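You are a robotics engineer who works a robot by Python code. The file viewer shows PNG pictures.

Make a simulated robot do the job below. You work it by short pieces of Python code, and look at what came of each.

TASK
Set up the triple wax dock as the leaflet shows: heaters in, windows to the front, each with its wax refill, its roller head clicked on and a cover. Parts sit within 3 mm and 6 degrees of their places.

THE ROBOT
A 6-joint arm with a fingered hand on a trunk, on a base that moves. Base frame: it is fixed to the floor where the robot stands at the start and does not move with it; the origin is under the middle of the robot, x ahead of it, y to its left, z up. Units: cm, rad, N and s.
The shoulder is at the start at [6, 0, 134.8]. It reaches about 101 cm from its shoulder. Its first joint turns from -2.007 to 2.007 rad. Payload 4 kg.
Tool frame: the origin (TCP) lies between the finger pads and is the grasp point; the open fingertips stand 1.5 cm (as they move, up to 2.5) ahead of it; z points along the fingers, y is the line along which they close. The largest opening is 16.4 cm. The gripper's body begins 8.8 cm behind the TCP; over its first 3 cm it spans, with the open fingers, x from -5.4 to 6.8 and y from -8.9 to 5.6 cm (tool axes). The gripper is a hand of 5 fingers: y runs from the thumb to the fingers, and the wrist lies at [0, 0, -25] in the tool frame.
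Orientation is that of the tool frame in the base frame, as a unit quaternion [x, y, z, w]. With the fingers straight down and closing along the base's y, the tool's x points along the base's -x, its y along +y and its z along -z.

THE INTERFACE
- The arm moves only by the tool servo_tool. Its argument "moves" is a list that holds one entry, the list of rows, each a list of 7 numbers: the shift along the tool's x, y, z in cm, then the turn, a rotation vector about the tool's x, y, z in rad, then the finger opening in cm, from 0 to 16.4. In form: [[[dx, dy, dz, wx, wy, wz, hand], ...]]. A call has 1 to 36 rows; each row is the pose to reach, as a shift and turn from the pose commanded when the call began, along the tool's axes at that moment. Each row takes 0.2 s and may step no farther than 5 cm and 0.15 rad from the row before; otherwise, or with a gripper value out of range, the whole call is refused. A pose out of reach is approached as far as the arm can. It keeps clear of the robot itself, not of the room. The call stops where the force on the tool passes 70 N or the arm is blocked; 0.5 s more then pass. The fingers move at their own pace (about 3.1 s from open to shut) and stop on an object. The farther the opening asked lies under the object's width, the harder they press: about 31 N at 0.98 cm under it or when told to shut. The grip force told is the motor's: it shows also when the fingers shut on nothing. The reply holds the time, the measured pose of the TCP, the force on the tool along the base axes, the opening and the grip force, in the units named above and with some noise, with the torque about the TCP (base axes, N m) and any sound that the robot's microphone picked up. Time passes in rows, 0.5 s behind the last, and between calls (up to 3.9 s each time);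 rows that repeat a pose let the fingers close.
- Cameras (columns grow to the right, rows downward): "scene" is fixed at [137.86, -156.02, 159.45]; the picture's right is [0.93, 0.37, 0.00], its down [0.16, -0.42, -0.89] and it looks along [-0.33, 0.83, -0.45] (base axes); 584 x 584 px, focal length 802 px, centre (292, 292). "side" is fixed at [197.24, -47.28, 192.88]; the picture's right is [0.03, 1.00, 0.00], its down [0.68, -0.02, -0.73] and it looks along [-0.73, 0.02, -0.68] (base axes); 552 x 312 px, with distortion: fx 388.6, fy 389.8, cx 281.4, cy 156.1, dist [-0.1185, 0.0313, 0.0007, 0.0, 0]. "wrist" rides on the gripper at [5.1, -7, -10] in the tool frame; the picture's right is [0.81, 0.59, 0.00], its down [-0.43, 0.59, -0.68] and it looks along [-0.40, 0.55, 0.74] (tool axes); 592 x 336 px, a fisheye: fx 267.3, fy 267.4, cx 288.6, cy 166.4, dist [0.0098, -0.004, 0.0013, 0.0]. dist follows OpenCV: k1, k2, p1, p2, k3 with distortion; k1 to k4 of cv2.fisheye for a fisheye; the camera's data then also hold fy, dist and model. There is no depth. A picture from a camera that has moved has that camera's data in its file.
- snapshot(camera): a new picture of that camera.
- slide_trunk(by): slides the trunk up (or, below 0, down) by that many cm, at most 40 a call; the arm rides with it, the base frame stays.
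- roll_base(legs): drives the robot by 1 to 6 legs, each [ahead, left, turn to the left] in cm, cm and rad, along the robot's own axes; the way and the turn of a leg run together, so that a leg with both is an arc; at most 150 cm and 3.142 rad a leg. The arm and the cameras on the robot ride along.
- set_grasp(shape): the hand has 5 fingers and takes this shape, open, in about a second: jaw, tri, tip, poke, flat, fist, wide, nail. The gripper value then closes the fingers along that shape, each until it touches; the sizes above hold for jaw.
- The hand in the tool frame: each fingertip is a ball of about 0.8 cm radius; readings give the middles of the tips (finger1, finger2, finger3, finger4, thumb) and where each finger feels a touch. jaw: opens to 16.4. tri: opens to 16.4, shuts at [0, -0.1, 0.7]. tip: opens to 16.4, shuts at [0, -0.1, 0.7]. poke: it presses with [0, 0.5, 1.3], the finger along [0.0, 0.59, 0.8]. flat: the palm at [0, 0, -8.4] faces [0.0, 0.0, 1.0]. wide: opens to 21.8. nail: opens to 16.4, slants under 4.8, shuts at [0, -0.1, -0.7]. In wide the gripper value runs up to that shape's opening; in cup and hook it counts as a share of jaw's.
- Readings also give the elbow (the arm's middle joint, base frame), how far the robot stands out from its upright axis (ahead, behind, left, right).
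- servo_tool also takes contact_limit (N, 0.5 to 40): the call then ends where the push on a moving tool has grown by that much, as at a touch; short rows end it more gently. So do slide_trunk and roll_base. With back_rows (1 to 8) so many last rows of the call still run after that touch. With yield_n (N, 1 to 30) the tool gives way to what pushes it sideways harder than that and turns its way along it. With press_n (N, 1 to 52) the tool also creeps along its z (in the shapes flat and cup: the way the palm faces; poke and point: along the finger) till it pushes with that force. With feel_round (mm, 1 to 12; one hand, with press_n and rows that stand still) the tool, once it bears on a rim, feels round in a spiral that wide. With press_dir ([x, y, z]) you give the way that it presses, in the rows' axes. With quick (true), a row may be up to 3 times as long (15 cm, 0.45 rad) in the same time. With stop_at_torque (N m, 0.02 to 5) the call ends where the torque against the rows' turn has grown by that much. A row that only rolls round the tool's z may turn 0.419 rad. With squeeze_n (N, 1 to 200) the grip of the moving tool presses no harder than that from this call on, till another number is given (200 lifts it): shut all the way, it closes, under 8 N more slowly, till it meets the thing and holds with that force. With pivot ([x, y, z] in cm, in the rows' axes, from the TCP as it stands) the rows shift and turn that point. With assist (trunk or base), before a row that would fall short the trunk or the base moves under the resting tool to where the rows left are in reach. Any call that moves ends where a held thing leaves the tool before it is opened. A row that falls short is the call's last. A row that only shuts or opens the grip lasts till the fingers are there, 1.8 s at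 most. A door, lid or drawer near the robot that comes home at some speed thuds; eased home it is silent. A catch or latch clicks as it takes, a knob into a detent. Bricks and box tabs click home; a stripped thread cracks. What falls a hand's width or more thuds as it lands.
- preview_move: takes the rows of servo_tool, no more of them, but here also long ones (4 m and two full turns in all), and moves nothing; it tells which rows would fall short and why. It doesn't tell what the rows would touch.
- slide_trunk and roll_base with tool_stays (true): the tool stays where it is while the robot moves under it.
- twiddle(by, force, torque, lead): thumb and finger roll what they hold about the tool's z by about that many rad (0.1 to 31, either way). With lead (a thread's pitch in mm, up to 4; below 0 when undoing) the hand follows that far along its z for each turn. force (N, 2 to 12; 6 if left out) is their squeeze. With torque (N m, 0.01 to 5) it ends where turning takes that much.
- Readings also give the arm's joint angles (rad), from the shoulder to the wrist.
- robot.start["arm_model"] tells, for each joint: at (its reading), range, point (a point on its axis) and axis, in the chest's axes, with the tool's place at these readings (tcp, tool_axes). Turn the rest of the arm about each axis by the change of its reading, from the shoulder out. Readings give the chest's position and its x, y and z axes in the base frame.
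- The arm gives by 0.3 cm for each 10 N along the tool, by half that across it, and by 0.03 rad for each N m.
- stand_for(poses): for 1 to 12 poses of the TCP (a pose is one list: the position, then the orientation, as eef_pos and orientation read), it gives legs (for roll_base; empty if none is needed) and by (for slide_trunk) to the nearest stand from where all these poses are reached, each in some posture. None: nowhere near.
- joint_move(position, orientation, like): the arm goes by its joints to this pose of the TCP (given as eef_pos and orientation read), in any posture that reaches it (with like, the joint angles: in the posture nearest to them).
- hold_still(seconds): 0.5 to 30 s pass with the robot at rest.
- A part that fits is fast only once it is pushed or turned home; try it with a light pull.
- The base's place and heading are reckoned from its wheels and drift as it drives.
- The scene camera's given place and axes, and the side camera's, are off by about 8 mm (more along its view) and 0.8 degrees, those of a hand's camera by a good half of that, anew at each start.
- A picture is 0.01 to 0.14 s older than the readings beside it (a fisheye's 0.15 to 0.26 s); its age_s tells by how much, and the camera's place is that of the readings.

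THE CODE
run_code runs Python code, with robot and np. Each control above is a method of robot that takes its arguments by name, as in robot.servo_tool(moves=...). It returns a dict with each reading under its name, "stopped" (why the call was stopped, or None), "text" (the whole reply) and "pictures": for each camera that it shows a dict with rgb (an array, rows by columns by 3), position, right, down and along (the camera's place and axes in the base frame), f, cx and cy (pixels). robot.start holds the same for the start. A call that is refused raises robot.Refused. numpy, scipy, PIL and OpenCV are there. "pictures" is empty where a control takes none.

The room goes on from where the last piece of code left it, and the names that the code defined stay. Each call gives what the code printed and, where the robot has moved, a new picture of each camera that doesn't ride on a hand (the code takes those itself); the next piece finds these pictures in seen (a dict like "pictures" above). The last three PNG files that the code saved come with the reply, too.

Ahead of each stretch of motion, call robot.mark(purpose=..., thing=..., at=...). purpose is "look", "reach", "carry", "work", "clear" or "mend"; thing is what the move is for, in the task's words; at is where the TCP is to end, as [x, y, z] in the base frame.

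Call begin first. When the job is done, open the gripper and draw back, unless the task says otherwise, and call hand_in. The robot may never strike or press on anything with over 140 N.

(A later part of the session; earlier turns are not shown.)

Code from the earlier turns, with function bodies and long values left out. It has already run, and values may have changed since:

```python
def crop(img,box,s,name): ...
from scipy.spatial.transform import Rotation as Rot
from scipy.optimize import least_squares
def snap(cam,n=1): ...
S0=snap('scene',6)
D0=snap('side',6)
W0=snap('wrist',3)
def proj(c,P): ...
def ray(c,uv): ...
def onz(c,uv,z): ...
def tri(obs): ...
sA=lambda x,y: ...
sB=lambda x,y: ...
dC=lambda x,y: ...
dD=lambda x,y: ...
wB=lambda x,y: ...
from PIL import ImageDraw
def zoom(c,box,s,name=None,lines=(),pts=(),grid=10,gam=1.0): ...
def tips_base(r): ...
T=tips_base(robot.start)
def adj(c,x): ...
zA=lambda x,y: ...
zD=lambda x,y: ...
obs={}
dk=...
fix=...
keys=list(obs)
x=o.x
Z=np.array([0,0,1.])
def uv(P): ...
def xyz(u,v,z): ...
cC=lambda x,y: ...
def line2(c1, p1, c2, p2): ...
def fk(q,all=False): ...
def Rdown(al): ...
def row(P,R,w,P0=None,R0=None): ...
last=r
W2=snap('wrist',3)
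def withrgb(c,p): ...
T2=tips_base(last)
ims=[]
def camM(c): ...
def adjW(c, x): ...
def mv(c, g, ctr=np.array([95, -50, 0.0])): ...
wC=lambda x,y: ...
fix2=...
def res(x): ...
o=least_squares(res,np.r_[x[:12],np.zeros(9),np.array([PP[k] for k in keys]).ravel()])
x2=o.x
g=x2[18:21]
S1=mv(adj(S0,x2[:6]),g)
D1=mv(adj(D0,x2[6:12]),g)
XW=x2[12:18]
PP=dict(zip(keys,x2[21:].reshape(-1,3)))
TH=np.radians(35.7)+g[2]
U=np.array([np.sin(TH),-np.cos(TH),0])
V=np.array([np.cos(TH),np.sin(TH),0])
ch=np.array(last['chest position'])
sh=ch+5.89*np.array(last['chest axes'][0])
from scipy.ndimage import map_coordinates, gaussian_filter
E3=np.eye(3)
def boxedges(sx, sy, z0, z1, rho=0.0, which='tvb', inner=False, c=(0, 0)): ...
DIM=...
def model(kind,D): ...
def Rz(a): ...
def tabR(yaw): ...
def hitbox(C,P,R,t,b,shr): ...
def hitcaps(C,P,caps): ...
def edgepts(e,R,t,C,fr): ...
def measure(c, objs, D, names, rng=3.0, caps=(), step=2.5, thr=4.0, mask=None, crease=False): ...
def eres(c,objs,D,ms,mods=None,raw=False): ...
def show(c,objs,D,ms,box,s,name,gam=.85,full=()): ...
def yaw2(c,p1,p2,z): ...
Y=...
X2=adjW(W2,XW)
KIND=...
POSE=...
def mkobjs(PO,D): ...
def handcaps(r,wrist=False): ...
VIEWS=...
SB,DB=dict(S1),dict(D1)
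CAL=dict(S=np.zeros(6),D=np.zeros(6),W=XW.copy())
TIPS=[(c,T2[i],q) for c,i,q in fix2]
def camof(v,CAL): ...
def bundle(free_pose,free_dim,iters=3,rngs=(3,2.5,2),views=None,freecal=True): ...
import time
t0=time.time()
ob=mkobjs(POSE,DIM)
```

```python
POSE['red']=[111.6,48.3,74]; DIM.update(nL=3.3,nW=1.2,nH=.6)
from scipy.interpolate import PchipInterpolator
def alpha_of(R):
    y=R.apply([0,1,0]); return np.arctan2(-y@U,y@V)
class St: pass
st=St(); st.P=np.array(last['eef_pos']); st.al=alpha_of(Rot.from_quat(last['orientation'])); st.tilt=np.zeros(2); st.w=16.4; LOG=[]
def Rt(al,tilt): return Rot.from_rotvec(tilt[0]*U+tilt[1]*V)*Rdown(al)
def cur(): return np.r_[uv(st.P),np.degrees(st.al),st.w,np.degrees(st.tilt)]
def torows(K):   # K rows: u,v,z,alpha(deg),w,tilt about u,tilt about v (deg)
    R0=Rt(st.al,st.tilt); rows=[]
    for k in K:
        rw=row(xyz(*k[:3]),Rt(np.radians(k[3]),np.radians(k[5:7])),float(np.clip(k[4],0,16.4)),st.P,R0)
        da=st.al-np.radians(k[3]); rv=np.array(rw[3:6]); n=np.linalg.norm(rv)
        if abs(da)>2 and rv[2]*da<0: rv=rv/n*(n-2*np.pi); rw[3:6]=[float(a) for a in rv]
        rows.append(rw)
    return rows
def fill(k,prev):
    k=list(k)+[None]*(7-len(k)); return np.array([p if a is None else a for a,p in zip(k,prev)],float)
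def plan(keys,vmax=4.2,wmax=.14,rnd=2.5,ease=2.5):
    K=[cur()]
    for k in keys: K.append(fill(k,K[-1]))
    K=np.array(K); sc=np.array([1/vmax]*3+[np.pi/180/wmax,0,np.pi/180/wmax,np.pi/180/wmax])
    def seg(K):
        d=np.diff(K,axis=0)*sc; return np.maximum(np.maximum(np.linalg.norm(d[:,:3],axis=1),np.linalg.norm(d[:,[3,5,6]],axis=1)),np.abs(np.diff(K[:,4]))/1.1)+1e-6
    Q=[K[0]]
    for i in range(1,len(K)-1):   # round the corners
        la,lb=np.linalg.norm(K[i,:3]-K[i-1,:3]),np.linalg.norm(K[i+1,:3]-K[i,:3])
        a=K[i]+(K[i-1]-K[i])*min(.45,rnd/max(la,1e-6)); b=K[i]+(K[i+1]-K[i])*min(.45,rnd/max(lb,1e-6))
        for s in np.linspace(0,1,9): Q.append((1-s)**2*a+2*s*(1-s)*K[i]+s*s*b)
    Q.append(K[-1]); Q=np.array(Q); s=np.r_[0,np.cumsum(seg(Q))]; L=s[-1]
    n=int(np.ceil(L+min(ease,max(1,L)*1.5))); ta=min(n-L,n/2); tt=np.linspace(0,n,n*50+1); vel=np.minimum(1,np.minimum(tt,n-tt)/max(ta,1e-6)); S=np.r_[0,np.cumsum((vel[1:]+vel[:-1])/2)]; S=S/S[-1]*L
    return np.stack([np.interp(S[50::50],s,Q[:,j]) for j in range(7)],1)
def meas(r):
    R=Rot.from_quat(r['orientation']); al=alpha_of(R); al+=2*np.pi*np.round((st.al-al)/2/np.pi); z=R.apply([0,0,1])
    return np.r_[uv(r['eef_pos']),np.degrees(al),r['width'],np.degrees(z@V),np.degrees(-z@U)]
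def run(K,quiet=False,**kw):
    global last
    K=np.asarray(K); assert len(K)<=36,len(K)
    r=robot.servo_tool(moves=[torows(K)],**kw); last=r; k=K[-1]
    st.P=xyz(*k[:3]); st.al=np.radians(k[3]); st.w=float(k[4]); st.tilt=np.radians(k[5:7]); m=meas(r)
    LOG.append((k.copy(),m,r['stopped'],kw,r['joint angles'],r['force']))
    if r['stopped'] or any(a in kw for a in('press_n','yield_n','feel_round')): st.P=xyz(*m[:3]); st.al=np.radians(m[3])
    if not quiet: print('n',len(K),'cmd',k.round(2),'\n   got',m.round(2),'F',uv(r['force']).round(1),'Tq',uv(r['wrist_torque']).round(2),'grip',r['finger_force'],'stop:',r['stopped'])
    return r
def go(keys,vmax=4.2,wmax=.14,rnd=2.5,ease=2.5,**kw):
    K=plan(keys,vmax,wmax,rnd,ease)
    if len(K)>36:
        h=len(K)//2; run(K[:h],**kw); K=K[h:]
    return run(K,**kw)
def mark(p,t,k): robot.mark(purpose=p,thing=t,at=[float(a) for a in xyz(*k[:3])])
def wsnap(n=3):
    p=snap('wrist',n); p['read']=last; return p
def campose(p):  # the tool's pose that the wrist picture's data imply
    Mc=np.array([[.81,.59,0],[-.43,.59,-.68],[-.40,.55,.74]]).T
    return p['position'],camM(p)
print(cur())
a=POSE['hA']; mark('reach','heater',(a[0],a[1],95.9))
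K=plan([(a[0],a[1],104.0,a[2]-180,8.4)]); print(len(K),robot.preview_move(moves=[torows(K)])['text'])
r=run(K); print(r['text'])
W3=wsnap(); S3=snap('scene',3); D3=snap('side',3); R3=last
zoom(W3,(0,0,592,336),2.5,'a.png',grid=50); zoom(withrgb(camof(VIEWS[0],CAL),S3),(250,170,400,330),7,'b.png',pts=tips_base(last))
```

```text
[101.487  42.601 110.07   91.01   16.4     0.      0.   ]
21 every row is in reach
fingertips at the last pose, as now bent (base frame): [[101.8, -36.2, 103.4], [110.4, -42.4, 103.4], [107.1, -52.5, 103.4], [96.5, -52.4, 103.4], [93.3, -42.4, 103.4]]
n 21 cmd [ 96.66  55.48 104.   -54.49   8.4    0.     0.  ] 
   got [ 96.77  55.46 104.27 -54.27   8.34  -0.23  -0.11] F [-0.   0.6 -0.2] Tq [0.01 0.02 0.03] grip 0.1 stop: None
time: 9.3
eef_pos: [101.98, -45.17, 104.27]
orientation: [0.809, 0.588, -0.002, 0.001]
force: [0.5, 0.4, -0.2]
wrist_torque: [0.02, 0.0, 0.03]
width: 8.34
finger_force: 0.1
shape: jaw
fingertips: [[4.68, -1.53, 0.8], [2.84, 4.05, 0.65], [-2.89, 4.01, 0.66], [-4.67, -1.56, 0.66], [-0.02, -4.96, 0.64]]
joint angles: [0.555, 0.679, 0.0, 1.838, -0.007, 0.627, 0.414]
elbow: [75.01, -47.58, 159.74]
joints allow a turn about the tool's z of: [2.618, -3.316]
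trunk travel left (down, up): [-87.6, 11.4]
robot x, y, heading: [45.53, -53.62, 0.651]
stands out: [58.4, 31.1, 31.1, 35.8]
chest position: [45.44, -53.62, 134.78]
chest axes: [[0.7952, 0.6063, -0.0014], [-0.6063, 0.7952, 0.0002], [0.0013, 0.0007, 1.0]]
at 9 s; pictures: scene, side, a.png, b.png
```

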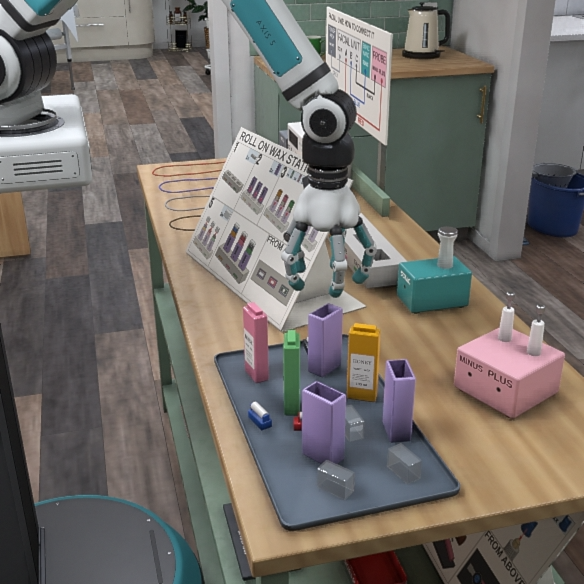

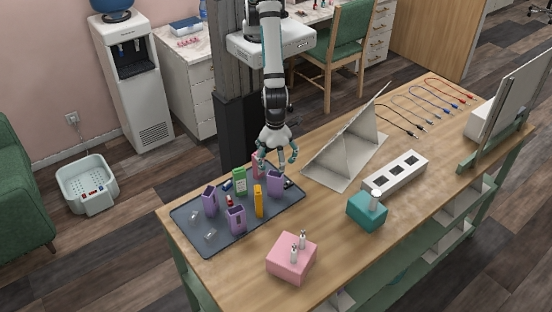

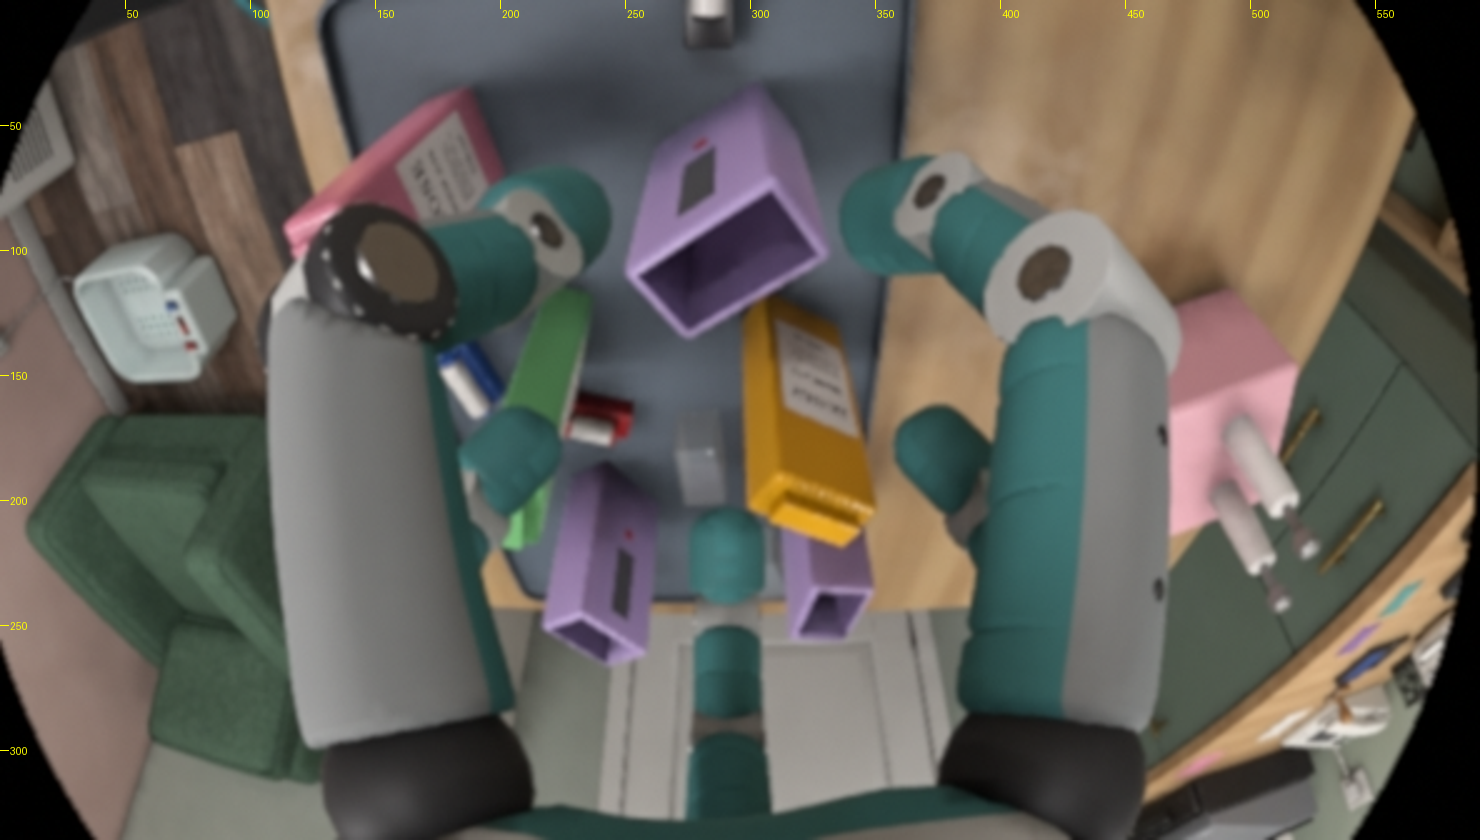

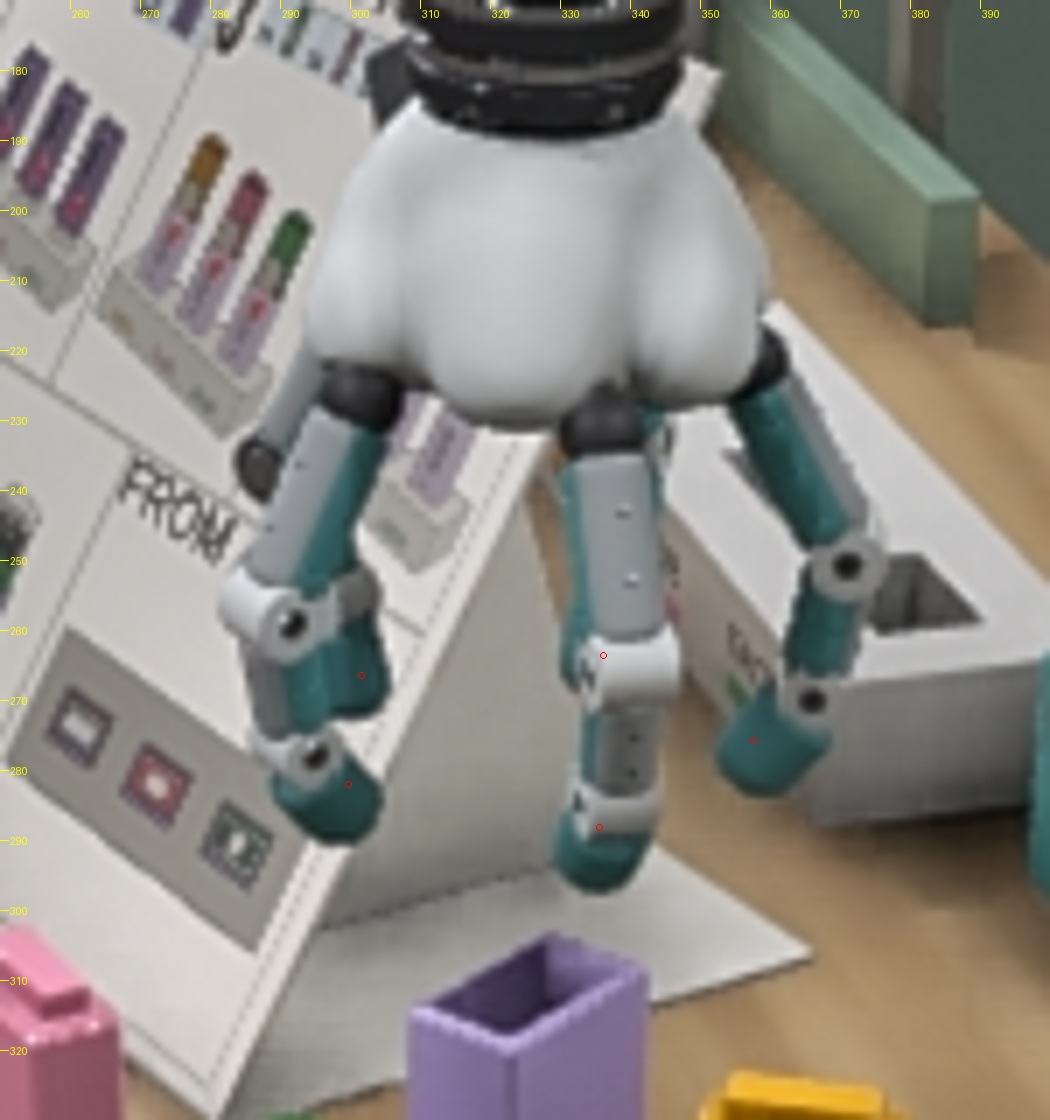

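```python
import inspect
_measure=measure
GAM=2.2
def measure(c,*a,**k):
    c=dict(c)
    if GAM!=1: c['rgb']=(c['rgb']/255.)**GAM*255*2.2
    return _measure(c,*a,**k)
m2=np.zeros((336,592),bool); m2[240:,276:]=True; VIEWS[2]['mask']=m2
VIEWS.append(dict(id='W',pic=W3,names=['hA','hB','hC','pink','green','honey','black','red','blue'],caps=handcaps(R3,True)))
TIPS=[(c,T2[i],q) for c,i,q in fix2]
FP=['hA','hB','hC','pink','green','honey','dock','blue','black']; FD=['hL','hW','hH','hl','hw','rL','rW','rH','sL','sW','pitch','dL','dW','zd','zt','bL','bW']
GAM=1; bundle(FP,FD,iters=3,rngs=(4,2.5,2))
GAM=2.2; bundle(FP,FD,iters=2,rngs=(2,2))
ob=mkobjs(POSE,DIM); show(camof(VIEWS[3],CAL),ob,DIM,VIEWS[3]['ms'],(100,0,400,280),4.5,'c.png',full=['red','cov3'])
print([v.get('dx') for v in VIEWS])
```

```text
cost 930.9 [('S', 587, 0.17), ('D', 285, 0.14), ('W', 412, 0.38), ('W', 452, 0.63)]
cost 629.7 [('S', 587, 0.16), ('D', 282, 0.14), ('W', 403, 0.38), ('W', 452, 0.28)]
cost 535.4 [('S', 606, 0.17), ('D', 283, 0.13), ('W', 404, 0.36), ('W', 473, 0.28)]
hA [ 96.68  55.33 125.66] [0.03 0.03 0.25]
hB [116.04  60.55  -7.95] [0.04 0.05 0.24]
hC [118.84  48.49  34.04] [0.04 0.04 0.44]
pink [95.97 43.96 13.64] [0.04 0.03 0.45]
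green [106.2   47.27 -14.37] [0.03 0.03 0.4 ]
honey [106.16  58.5   62.42] [0.03 0.04 0.54]
dock [55.77 76.29  0.18] [0.15 0.12 0.14]
blue [108.49  41.72  17.75] [0.05 0.03 0.74]
black [90.39 54.71 -0.21] [0.06 0.05 1.09]
{'hL': (5.2, 0.02), 'hW': (3.06, 0.01), 'hH': (10.86, 0.03), 'hl': (4.5, 0.02), 'hw': (2.33, 0.01), 'rL': (4.41, 0.02), 'rW': (2.25, 0.02), 'rH': (12.19, 0.03), 'sL': (5.39, 0.04), 'sW': (3.27, 0.03), 'pitch': (8.88, 0.04), 'dL': (28.65, 0.1), 'dW': (8.85, 0.04), 'zd': (90.91, 0.08), 'zt': (86.36, 0.08), 'bL': (4.16, 0.05), 'bW': (1.73, 0.02)}
{'S': array([-0.2  ,  1.049, -0.629,  0.001,  0.   ,  0.003]), 'D': array([-0.898, -0.219, -1.013,  0.003,  0.002,  0.002]), 'W': array([-0.252, -0.653, -0.182,  0.003,  0.001, -0.003])} [0.05  0.053 0.06  0.001 0.002 0.002]
cost 573.8 [('S', 622, 0.17), ('D', 288, 0.15), ('W', 408, 0.31), ('W', 468, 0.27)]
cost 577.0 [('S', 622, 0.17), ('D', 290, 0.14), ('W', 412, 0.31), ('W', 470, 0.28)]
hA [ 96.68  55.31 125.69] [0.03 0.03 0.24]
hB [116.01  60.53  -7.91] [0.04 0.05 0.23]
hC [118.82  48.49  33.86] [0.04 0.04 0.42]
pink [95.98 43.97 14.25] [0.04 0.03 0.41]
green [106.19  47.25 -14.81] [0.03 0.03 0.39]
honey [106.14  58.47  62.63] [0.03 0.04 0.56]
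dock [55.73 76.24  0.22] [0.15 0.12 0.14]
blue [108.47  41.73  17.62] [0.05 0.03 0.78]
black [90.46 54.69  0.16] [0.06 0.05 1.32]
{'hL': (5.18, 0.02), 'hW': (3.04, 0.01), 'hH': (10.88, 0.03), 'hl': (4.55, 0.02), 'hw': (2.39, 0.01), 'rL': (4.39, 0.02), 'rW': (2.22, 0.01), 'rH': (12.21, 0.03), 'sL': (5.53, 0.04), 'sW': (3.36, 0.03), 'pitch': (8.88, 0.04), 'dL': (28.56, 0.1), 'dW': (8.79, 0.04), 'zd': (90.93, 0.08), 'zt': (86.35, 0.08), 'bL': (4.15, 0.07), 'bW': (1.77, 0.03)}
{'S': array([-0.198,  1.168, -0.728,  0.002,  0.   ,  0.004]), 'D': array([-0.856, -0.113, -1.035,  0.003,  0.002,  0.003]), 'W': array([-0.297, -0.624, -0.178,  0.003,  0.002, -0.002])} [0.049 0.052 0.06  0.001 0.002 0.002]
[None, None, array([-0.052,  0.07 , -0.012, -0.001, -0.001, -0.001]), array([ 0.047, -0.081,  0.009,  0.002,  0.001,  0.001])]
at 9 s; pictures: c.png
```

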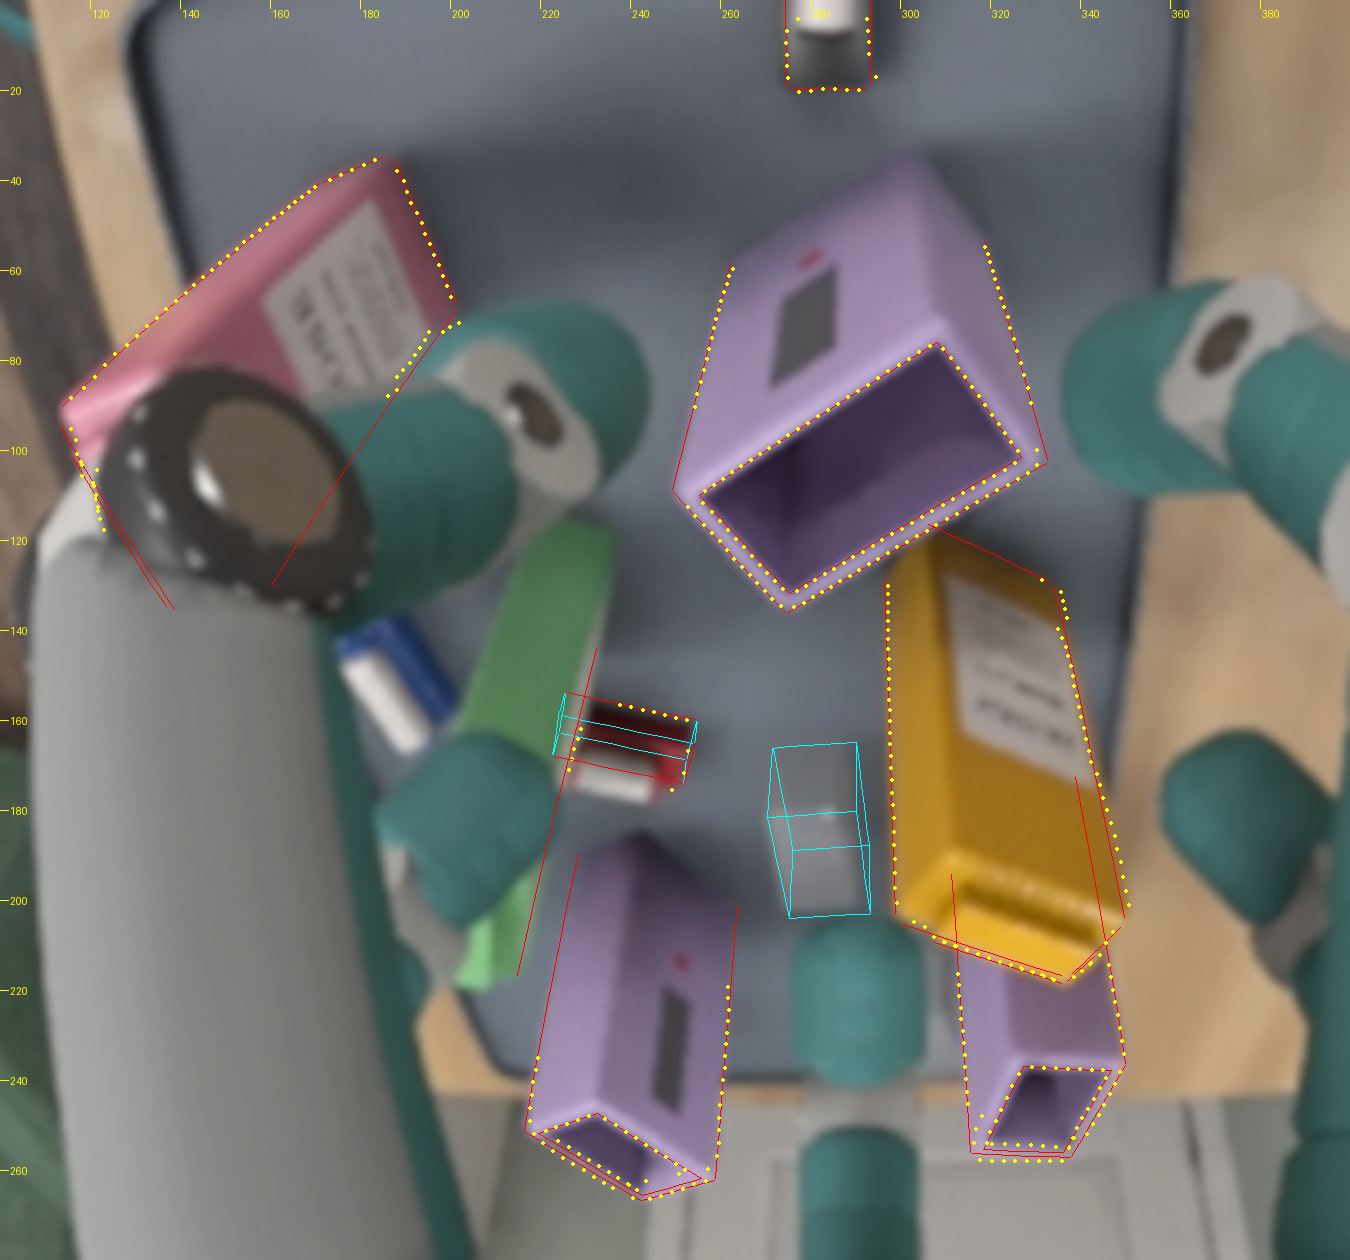

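```python
a=POSE['hA']; mark('reach','heater',(a[0],a[1],95.9))
K=plan([(a[0]-.05,a[1],95.7,a[2]-180-.1,7.6)],vmax=2.5)
k=K[-1].copy(); k[4]=0; K=np.vstack([K,K[-1],k,k])
r=run(K,squeeze_n=15); print(r['text'])
W4=wsnap(); R4=last
zoom(W4,(130,0,450,280),4,'a.png',grid=20)
```

```text
n 9 cmd [ 96.63  55.31  95.7  -54.41   0.     0.     0.  ] 
   got [ 96.81  55.15  95.8  -54.43   1.39  -0.23   0.12] F [-0.2  0.6  0.9] Tq [-0.05  0.01  0.01] grip 0.1 stop: None
time: 13.0
eef_pos: [101.76, -45.38, 95.8]
orientation: [0.81, 0.587, -0.002, -0.001]
force: [0.4, 0.5, 0.9]
mean force: [-0.15, -0.38, 0.81]
wrist_torque: [-0.02, 0.05, 0.01]
width: 1.39
finger_force: 0.1
shape: jaw
fingertips: [[1.98, -0.75, 0.73], [0.89, 1.28, 0.72], [-1.07, 1.4, 0.68], [-2.01, -0.54, 0.77], [-0.03, -1.36, 0.67]]
touch: [-, -, [-1.36, 0.84, 0.58], [-1.73, -0.33, 1.13], [-0.52, -2.11, -0.48]]
joint angles: [0.562, 0.862, 0.0, 1.787, 0.0, 0.494, 0.407]
elbow: [79.03, -47.48, 155.0]
joints allow a turn about the tool's z of: [2.618, -3.316]
trunk travel left (down, up): [-87.6, 11.4]
robot x, y, heading: [45.53, -53.62, 0.651]
stands out: [56.2, 31.1, 31.1, 33.7]
chest position: [45.44, -53.63, 134.78]
chest axes: [[0.7952, 0.6063, -0.0014], [-0.6063, 0.7952, 0.0003], [0.0013, 0.0006, 1.0]]
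at 13 s; pictures: scene, side, a.png
```

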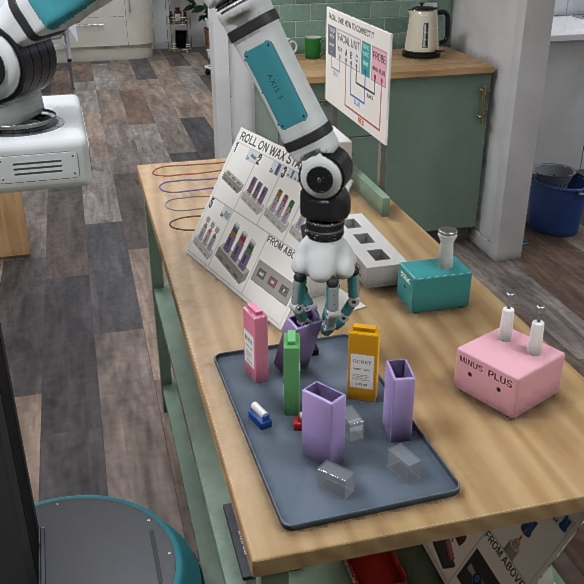

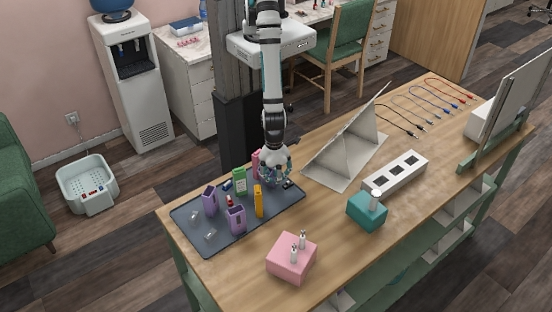

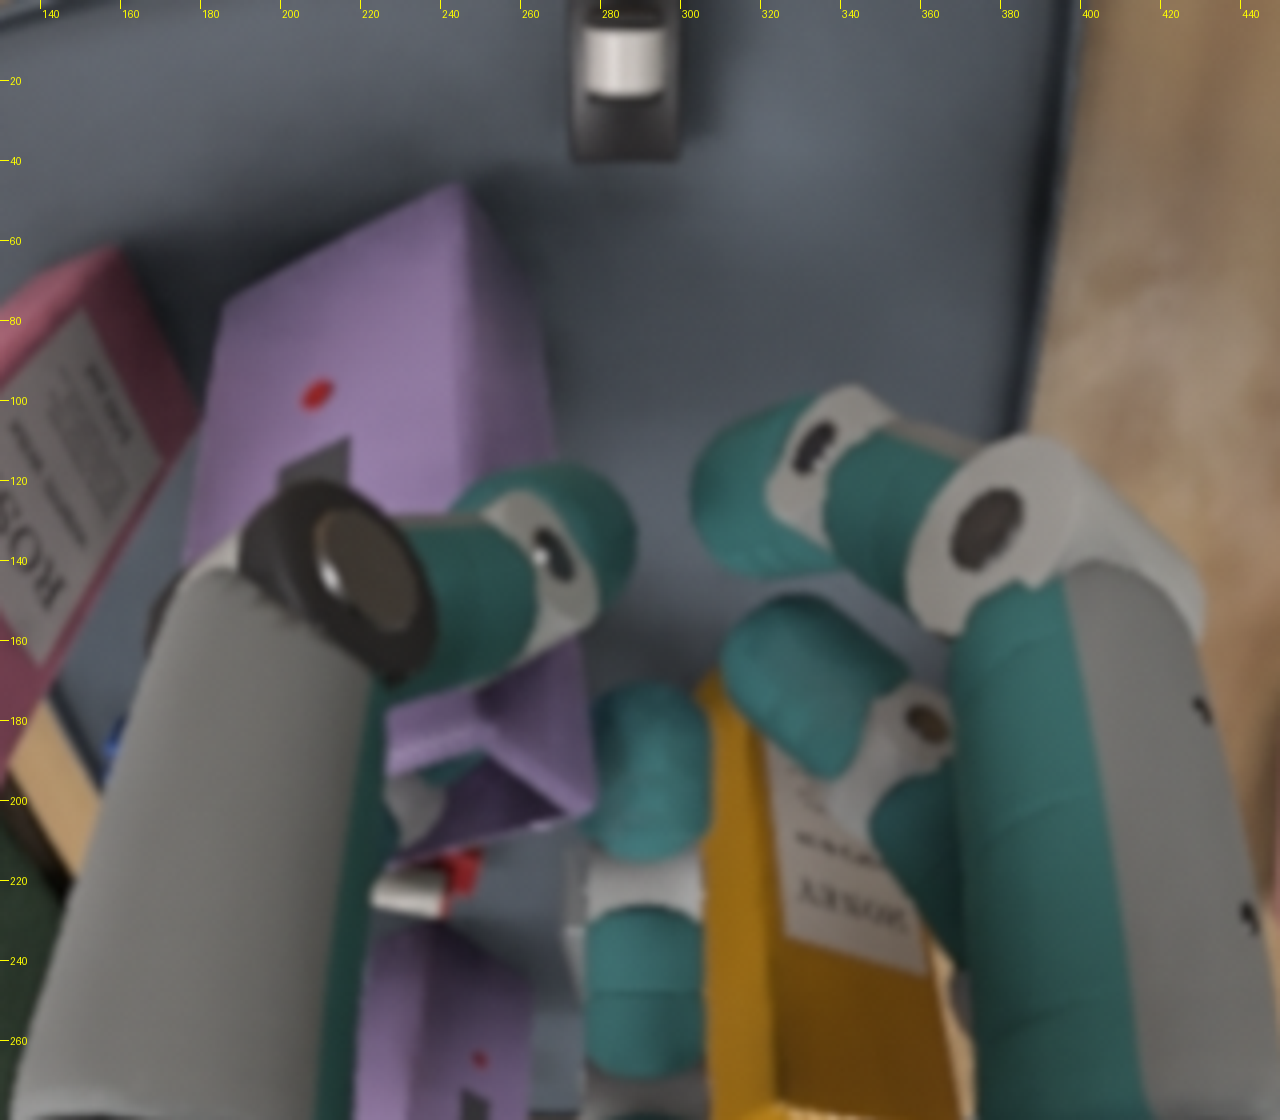

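```python
S4=snap('scene',4); D4=snap('side',4); W4b=wsnap()
cS=lambda p:withrgb(camof(VIEWS[0],CAL),p); cD=lambda p:withrgb(camof(VIEWS[1],CAL),p); cW=lambda p:adjW(p,CAL['W'])
print(W4['position'],W4b['position'],np.abs(W4['rgb'].astype(float)-W4b['rgb']).mean())
zoom(cS(S4),(235,260,385,420),7.5,'a.png',pts=tips_base(last)); zoom(cD(D4),(230,135,310,215),13,'b.png',pts=tips_base(last)); zoom(W4b,(40,0,450,336),3.2,'c.png',grid=20,gam=.8)
```

```text
[ 96.65 -38.43 105.79] [ 96.65 -38.43 105.79] 4.707326187794938
at 13 s; pictures: a.png, b.png, c.png
```

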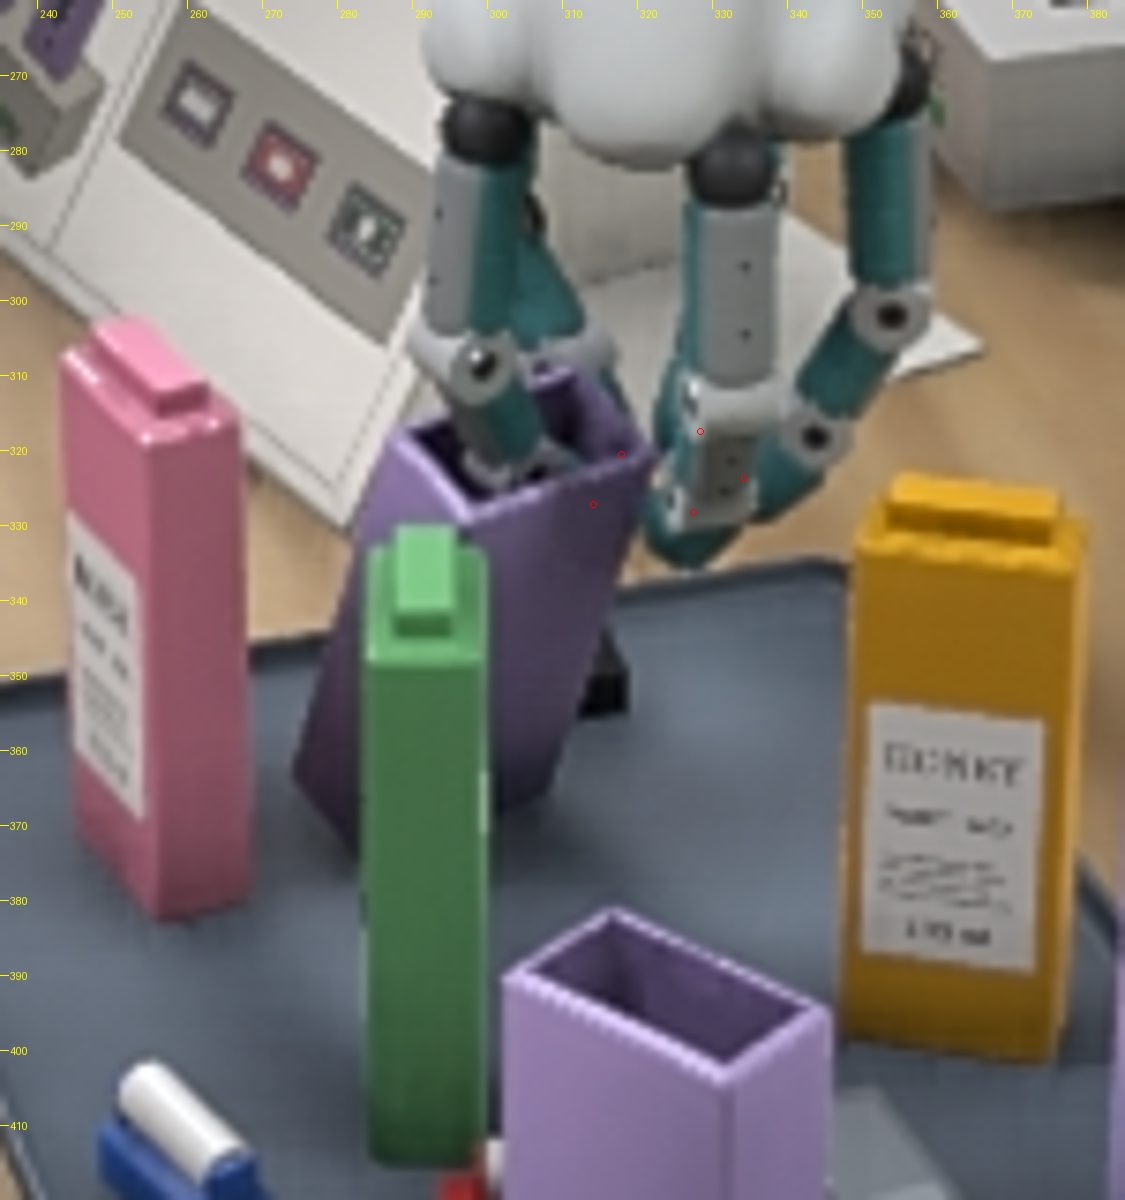

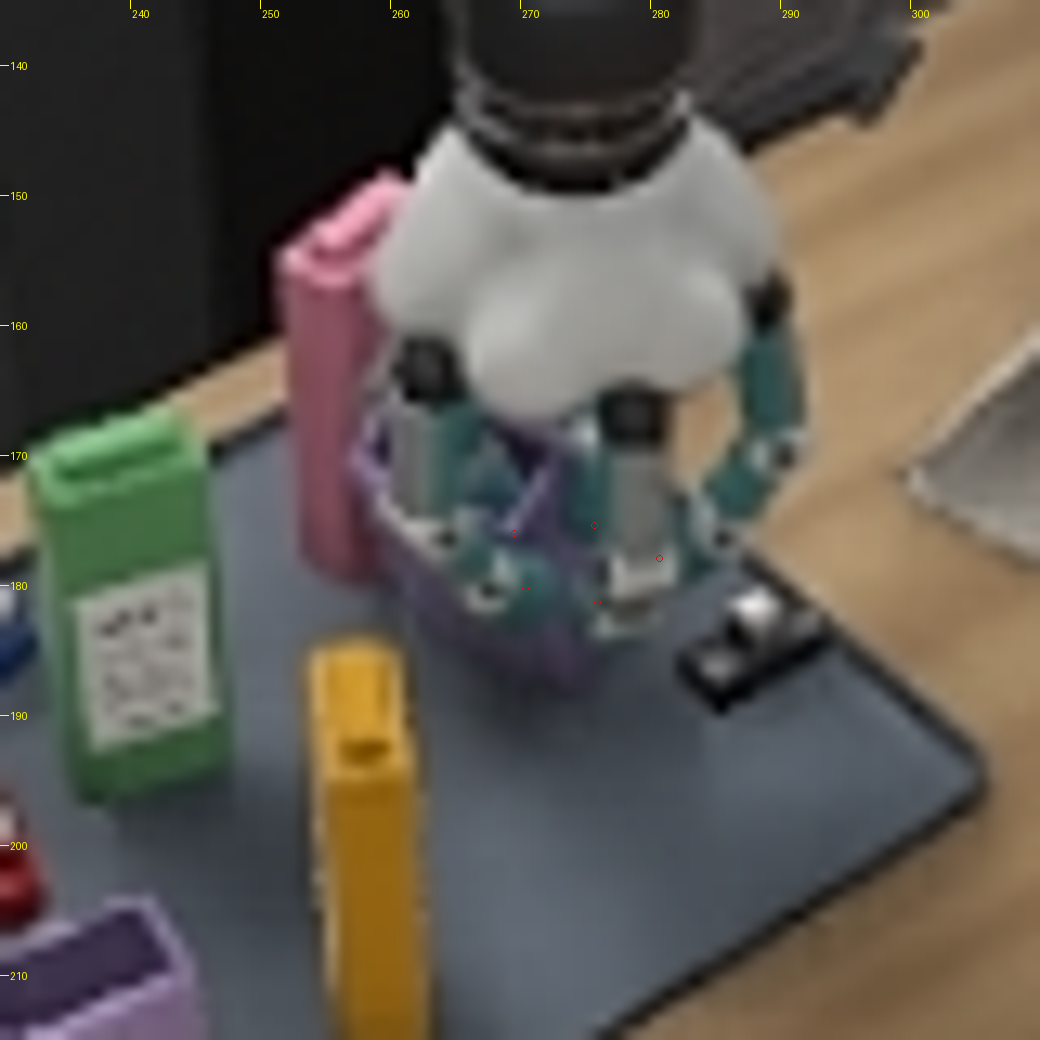

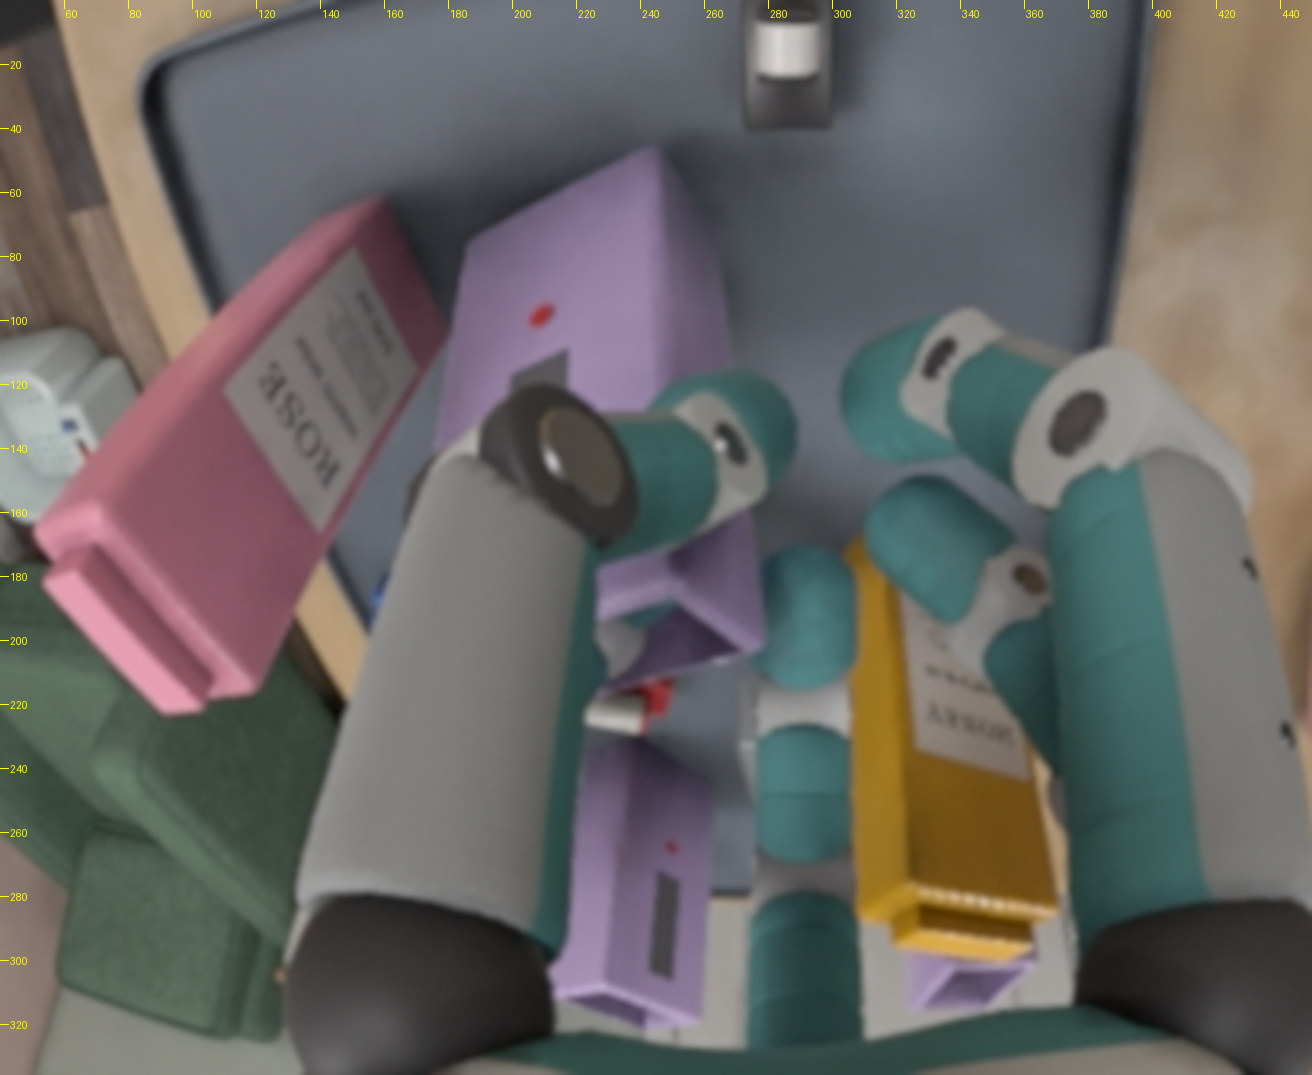

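```python
def fit6(kind,R,t,views,others={},iters=4,rngs=(4,3,2,2),prior=(2,.3),crease=False,D=None,verbose=True):
    # views: (camera with rgb, capsules, mask). Fits all six degrees of one part.
    D=D or DIM; R0,t0=R.copy(),t.copy(); x=np.zeros(6); mod={kind:model(kind,D)}
    P=lambda x:(kind,Rot.from_rotvec(x[3:]).as_matrix()@R0,t0+x[:3])
    for it in range(iters):
        ob=dict(others); ob['o']=P(x)
        mss=[measure(c,ob,D,['o'],rng=rngs[min(it,len(rngs)-1)]*(1.3 if c.get('model')=='fisheye' else .7),caps=cp,mask=mk,crease=crease) for c,cp,mk in views]
        def f(x):
            r=np.concatenate([eres(v[0],{'o':P(x)},D,ms,mod)/(.4 if v[0].get('model')=='fisheye' else .25) for v,ms in zip(views,mss)])
            return np.r_[np.sign(r)*np.sqrt(2*np.log1p(r*r/2)),x[:3]/prior[0],x[3:]/prior[1]]
        o=least_squares(f,x,x_scale=[.1]*3+[.01]*3,max_nfev=12); x=o.x
    sd=np.sqrt(np.diag(np.linalg.inv(o.jac.T@o.jac)))
    if verbose: print('fit',[(len(e),round(float(np.median(abs(e))),2)) for v,ms in zip(views,mss) for e in [eres(v[0],{'o':P(x)},D,ms,mod,raw=True)] if len(e)],'sd',sd[:3].round(2),np.degrees(sd[3:]).round(2))
    return P(x),mss
TB=lambda:np.stack([U,V,Z],1)
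def desc(o,H):
    _,R,t=o; Rl=TB().T@R; z=Rl[:,2]
    return 'bottom %s top %s yaw %.2f lean(u,v) %s'%(uv(t).round(2),uv(t+R[:,2]*H).round(2),np.degrees(np.arctan2(Rl[1,0],Rl[0,0])),np.degrees(z[:2]).round(2))
L,Wd,H=DIM['hL']/2,DIM['hW']/2,DIM['hH']
o0=mkobjs(POSE,DIM)['hA']   # object x = tool x, object y = -tool y
cor=[(cW(W4b),(L,Wd,0),(244.5,45.5)),(cW(W4b),(-L,Wd,0),(186,75.5)),(cW(W4b),(L,Wd,H),(250,184)),(cW(W4b),(L,-Wd,H),(278,202)),
(cS(S4),(-L,Wd,H),(286.5,317.5)),(cS(S4),(-L,-Wd,H),(297.5,329.3)),(cS(S4),(L,-Wd,H),(322.3,320)),(cS(S4),(-L,Wd,0),(274,363.5)),(cS(S4),(L,-Wd,0),(308,366))]
f=lambda x:np.concatenate([proj(c,Rot.from_rotvec(x[3:]).as_matrix()@o0[1]@np.array(p)+o0[2]+x[:3])[0]-q for c,p,q in cor])
o=least_squares(f,np.zeros(6)); print(o.fun.round(1)); oh=('heater',Rot.from_rotvec(o.x[3:]).as_matrix()@o0[1],o0[2]+o.x[:3]); print(desc(oh,H))
oth={k:v for k,v in mkobjs(POSE,DIM).items() if k!='hA'}
oh,mss=fit6('heater',oh[1],oh[2],[(cW(W4b),handcaps(last,True),None),(cS(S4),handcaps(last),None)],oth,iters=2,rngs=(2,2)); print(desc(oh,H))
Rm=Rot.from_quat(last['orientation']); pm=np.array(last['eef_pos'])
print('in tool frame: bottom',Rm.inv().apply(oh[2]-pm),'top',Rm.inv().apply(oh[2]+oh[1][:,2]*H-pm)); print(Rm.inv().as_matrix()@oh[1])
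print('bottom corners',np.array([uv(oh[2]+oh[1]@[a*L,b*Wd,0]) for a in(1,-1) for b in(1,-1)]))
print('tips in heater frame',(tips_base(last)-oh[2])@oh[1])
show(cW(W4b),{'o':oh},DIM,mss[0],(130,0,400,260),4.5,'a.png',full=['o']); show(cS(S4),{'o':oh},DIM,mss[1],(255,280,355,400),9,'b.png',full=['o'])
```

```text
[-0.3 -1.9 -0.3 -0.1 -0.2 -1.3  1.7  3.4 -1.3  0.1 -0.6  0.5  0.  -0.  -1.2  2.1  0.1  1.4]
bottom [95.18 49.87 86.8 ] top [98.15 51.32 97.16] yaw 114.20 lean(u,v) [15.65  7.65]
fit [(51, 0.22), (53, 0.18)] sd [0.04 0.07 0.14] [0.91 0.31 0.63]
bottom [95.31 49.75 86.46] top [97.8  51.54 96.9 ] yaw 115.38 lean(u,v) [13.11  9.41]
in tool frame: bottom [-3.504 -4.323  9.361] top [-3.521 -1.302 -1.088]
[[ 0.983  0.184 -0.002]
 [ 0.177 -0.944  0.278]
 [ 0.05  -0.273 -0.961]]
bottom corners [[92.876 51.481 86.749]
 [95.536 52.695 85.908]
 [95.092 46.81  87.02 ]
 [97.752 48.023 86.178]]
tips in heater frame [[ 5.595 -0.008  9.275]
 [ 4.882 -2.122  9.85 ]
 [ 2.974 -2.585  9.925]
 [ 1.712 -0.95   9.301]
 [ 3.508  0.215  9.166]]
at 13 s; pictures: a.png, b.png
```

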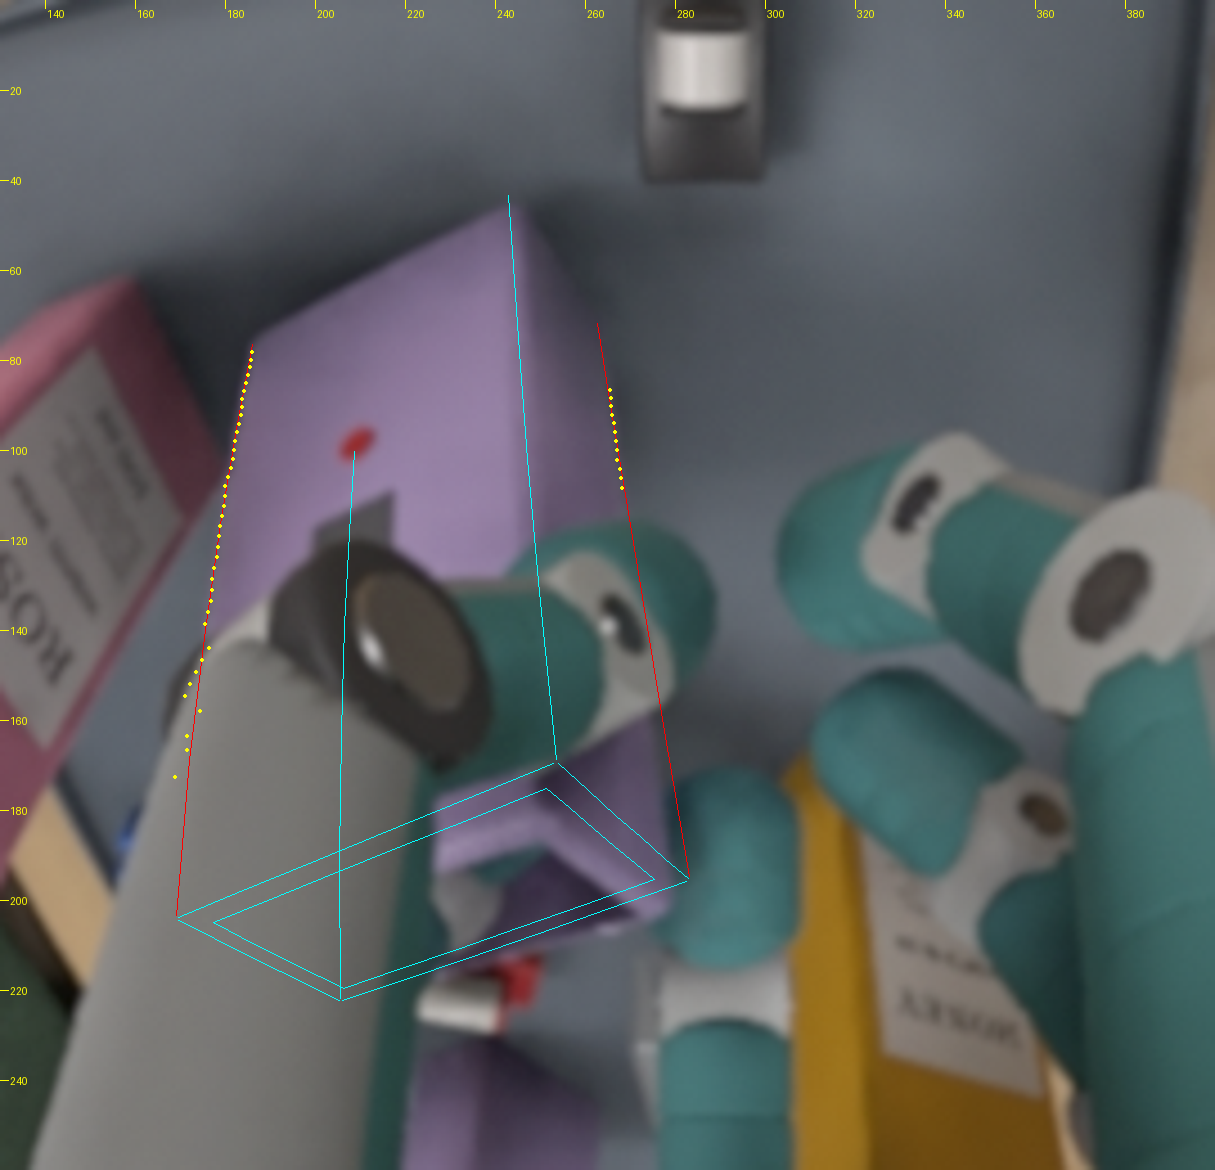

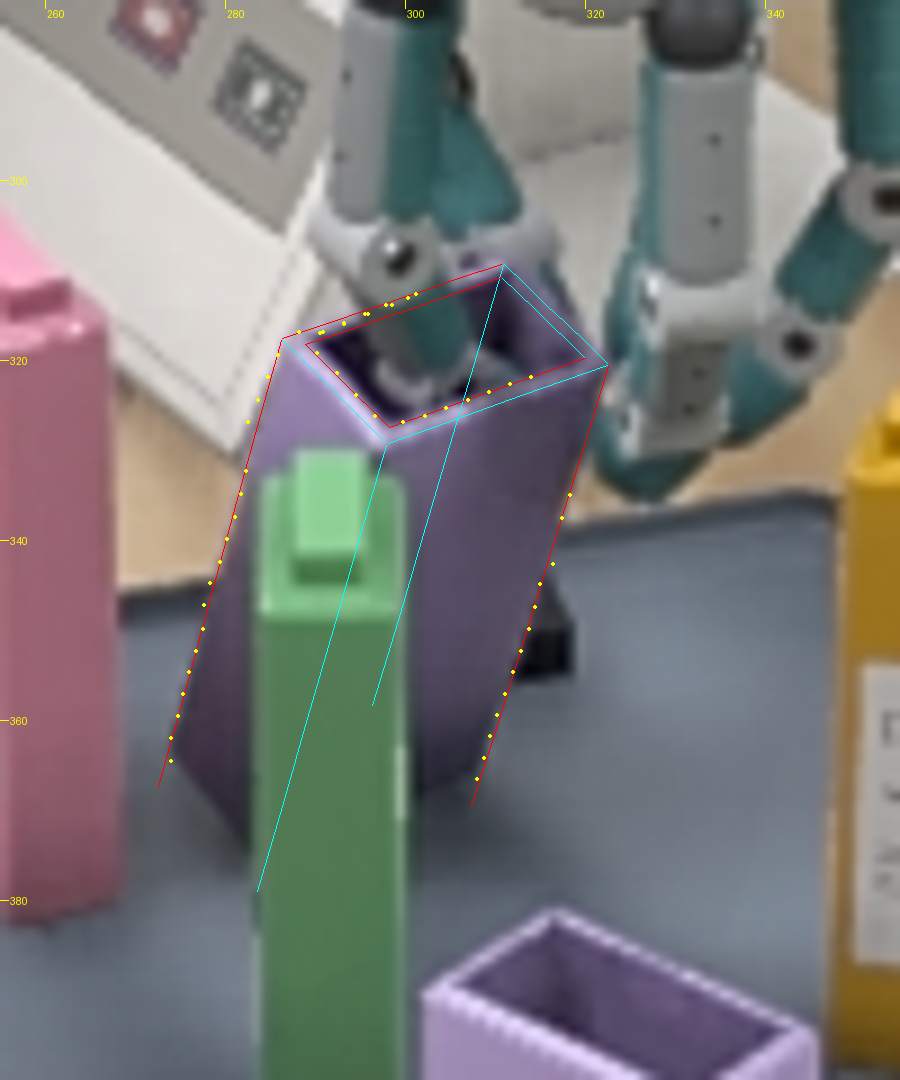

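```python
f=lambda x:np.r_[np.concatenate([(proj(c,Rot.from_rotvec(x[3:]).as_matrix()@o0[1]@np.array(p)+o0[2]+x[:3])[0]-q)/(2 if c.get('model') else .7) for c,p,q in cor])]
o=least_squares(f,np.zeros(6)); oh=('heater',Rot.from_rotvec(o.x[3:]).as_matrix()@o0[1],o0[2]+o.x[:3]); print(desc(oh,H))
print('bottom corners',np.array([uv(oh[2]+oh[1]@[a*L,b*Wd,0]) for a in(1,-1) for b in(1,-1)]))
print('tips in heater frame',(tips_base(last)-oh[2])@oh[1])
print('touches',(pm+Rm.apply(np.array(last['touch'][2:],float))-oh[2])@oh[1] if not isinstance(last['touch'],str) else last['touch'])
zoom(cS(S4),(275,285,345,345),16,'a.png',gam=.7); zoom(W4b,(190,100,340,240),7,'b.png',gam=.7)
```

```text
bottom [95.03 49.94 86.9 ] top [98.14 51.39 97.22] yaw 114.62 lean(u,v) [16.37  7.67]
bottom corners [[92.638 51.689 87.37 ]
 [95.263 52.889 86.411]
 [94.794 46.982 87.385]
 [97.42  48.182 86.425]]
tips in heater frame [[ 5.778  0.041  8.615]
 [ 5.094 -2.046  9.311]
 [ 3.192 -2.499  9.502]
 [ 1.901 -0.888  8.877]
 [ 3.689  0.266  8.604]]
touches [[ 2.801 -1.998  9.442]
 [ 2.216 -1.145  8.583]
 [ 3.065  1.236  9.495]]
at 13 s; pictures: a.png, b.png
```

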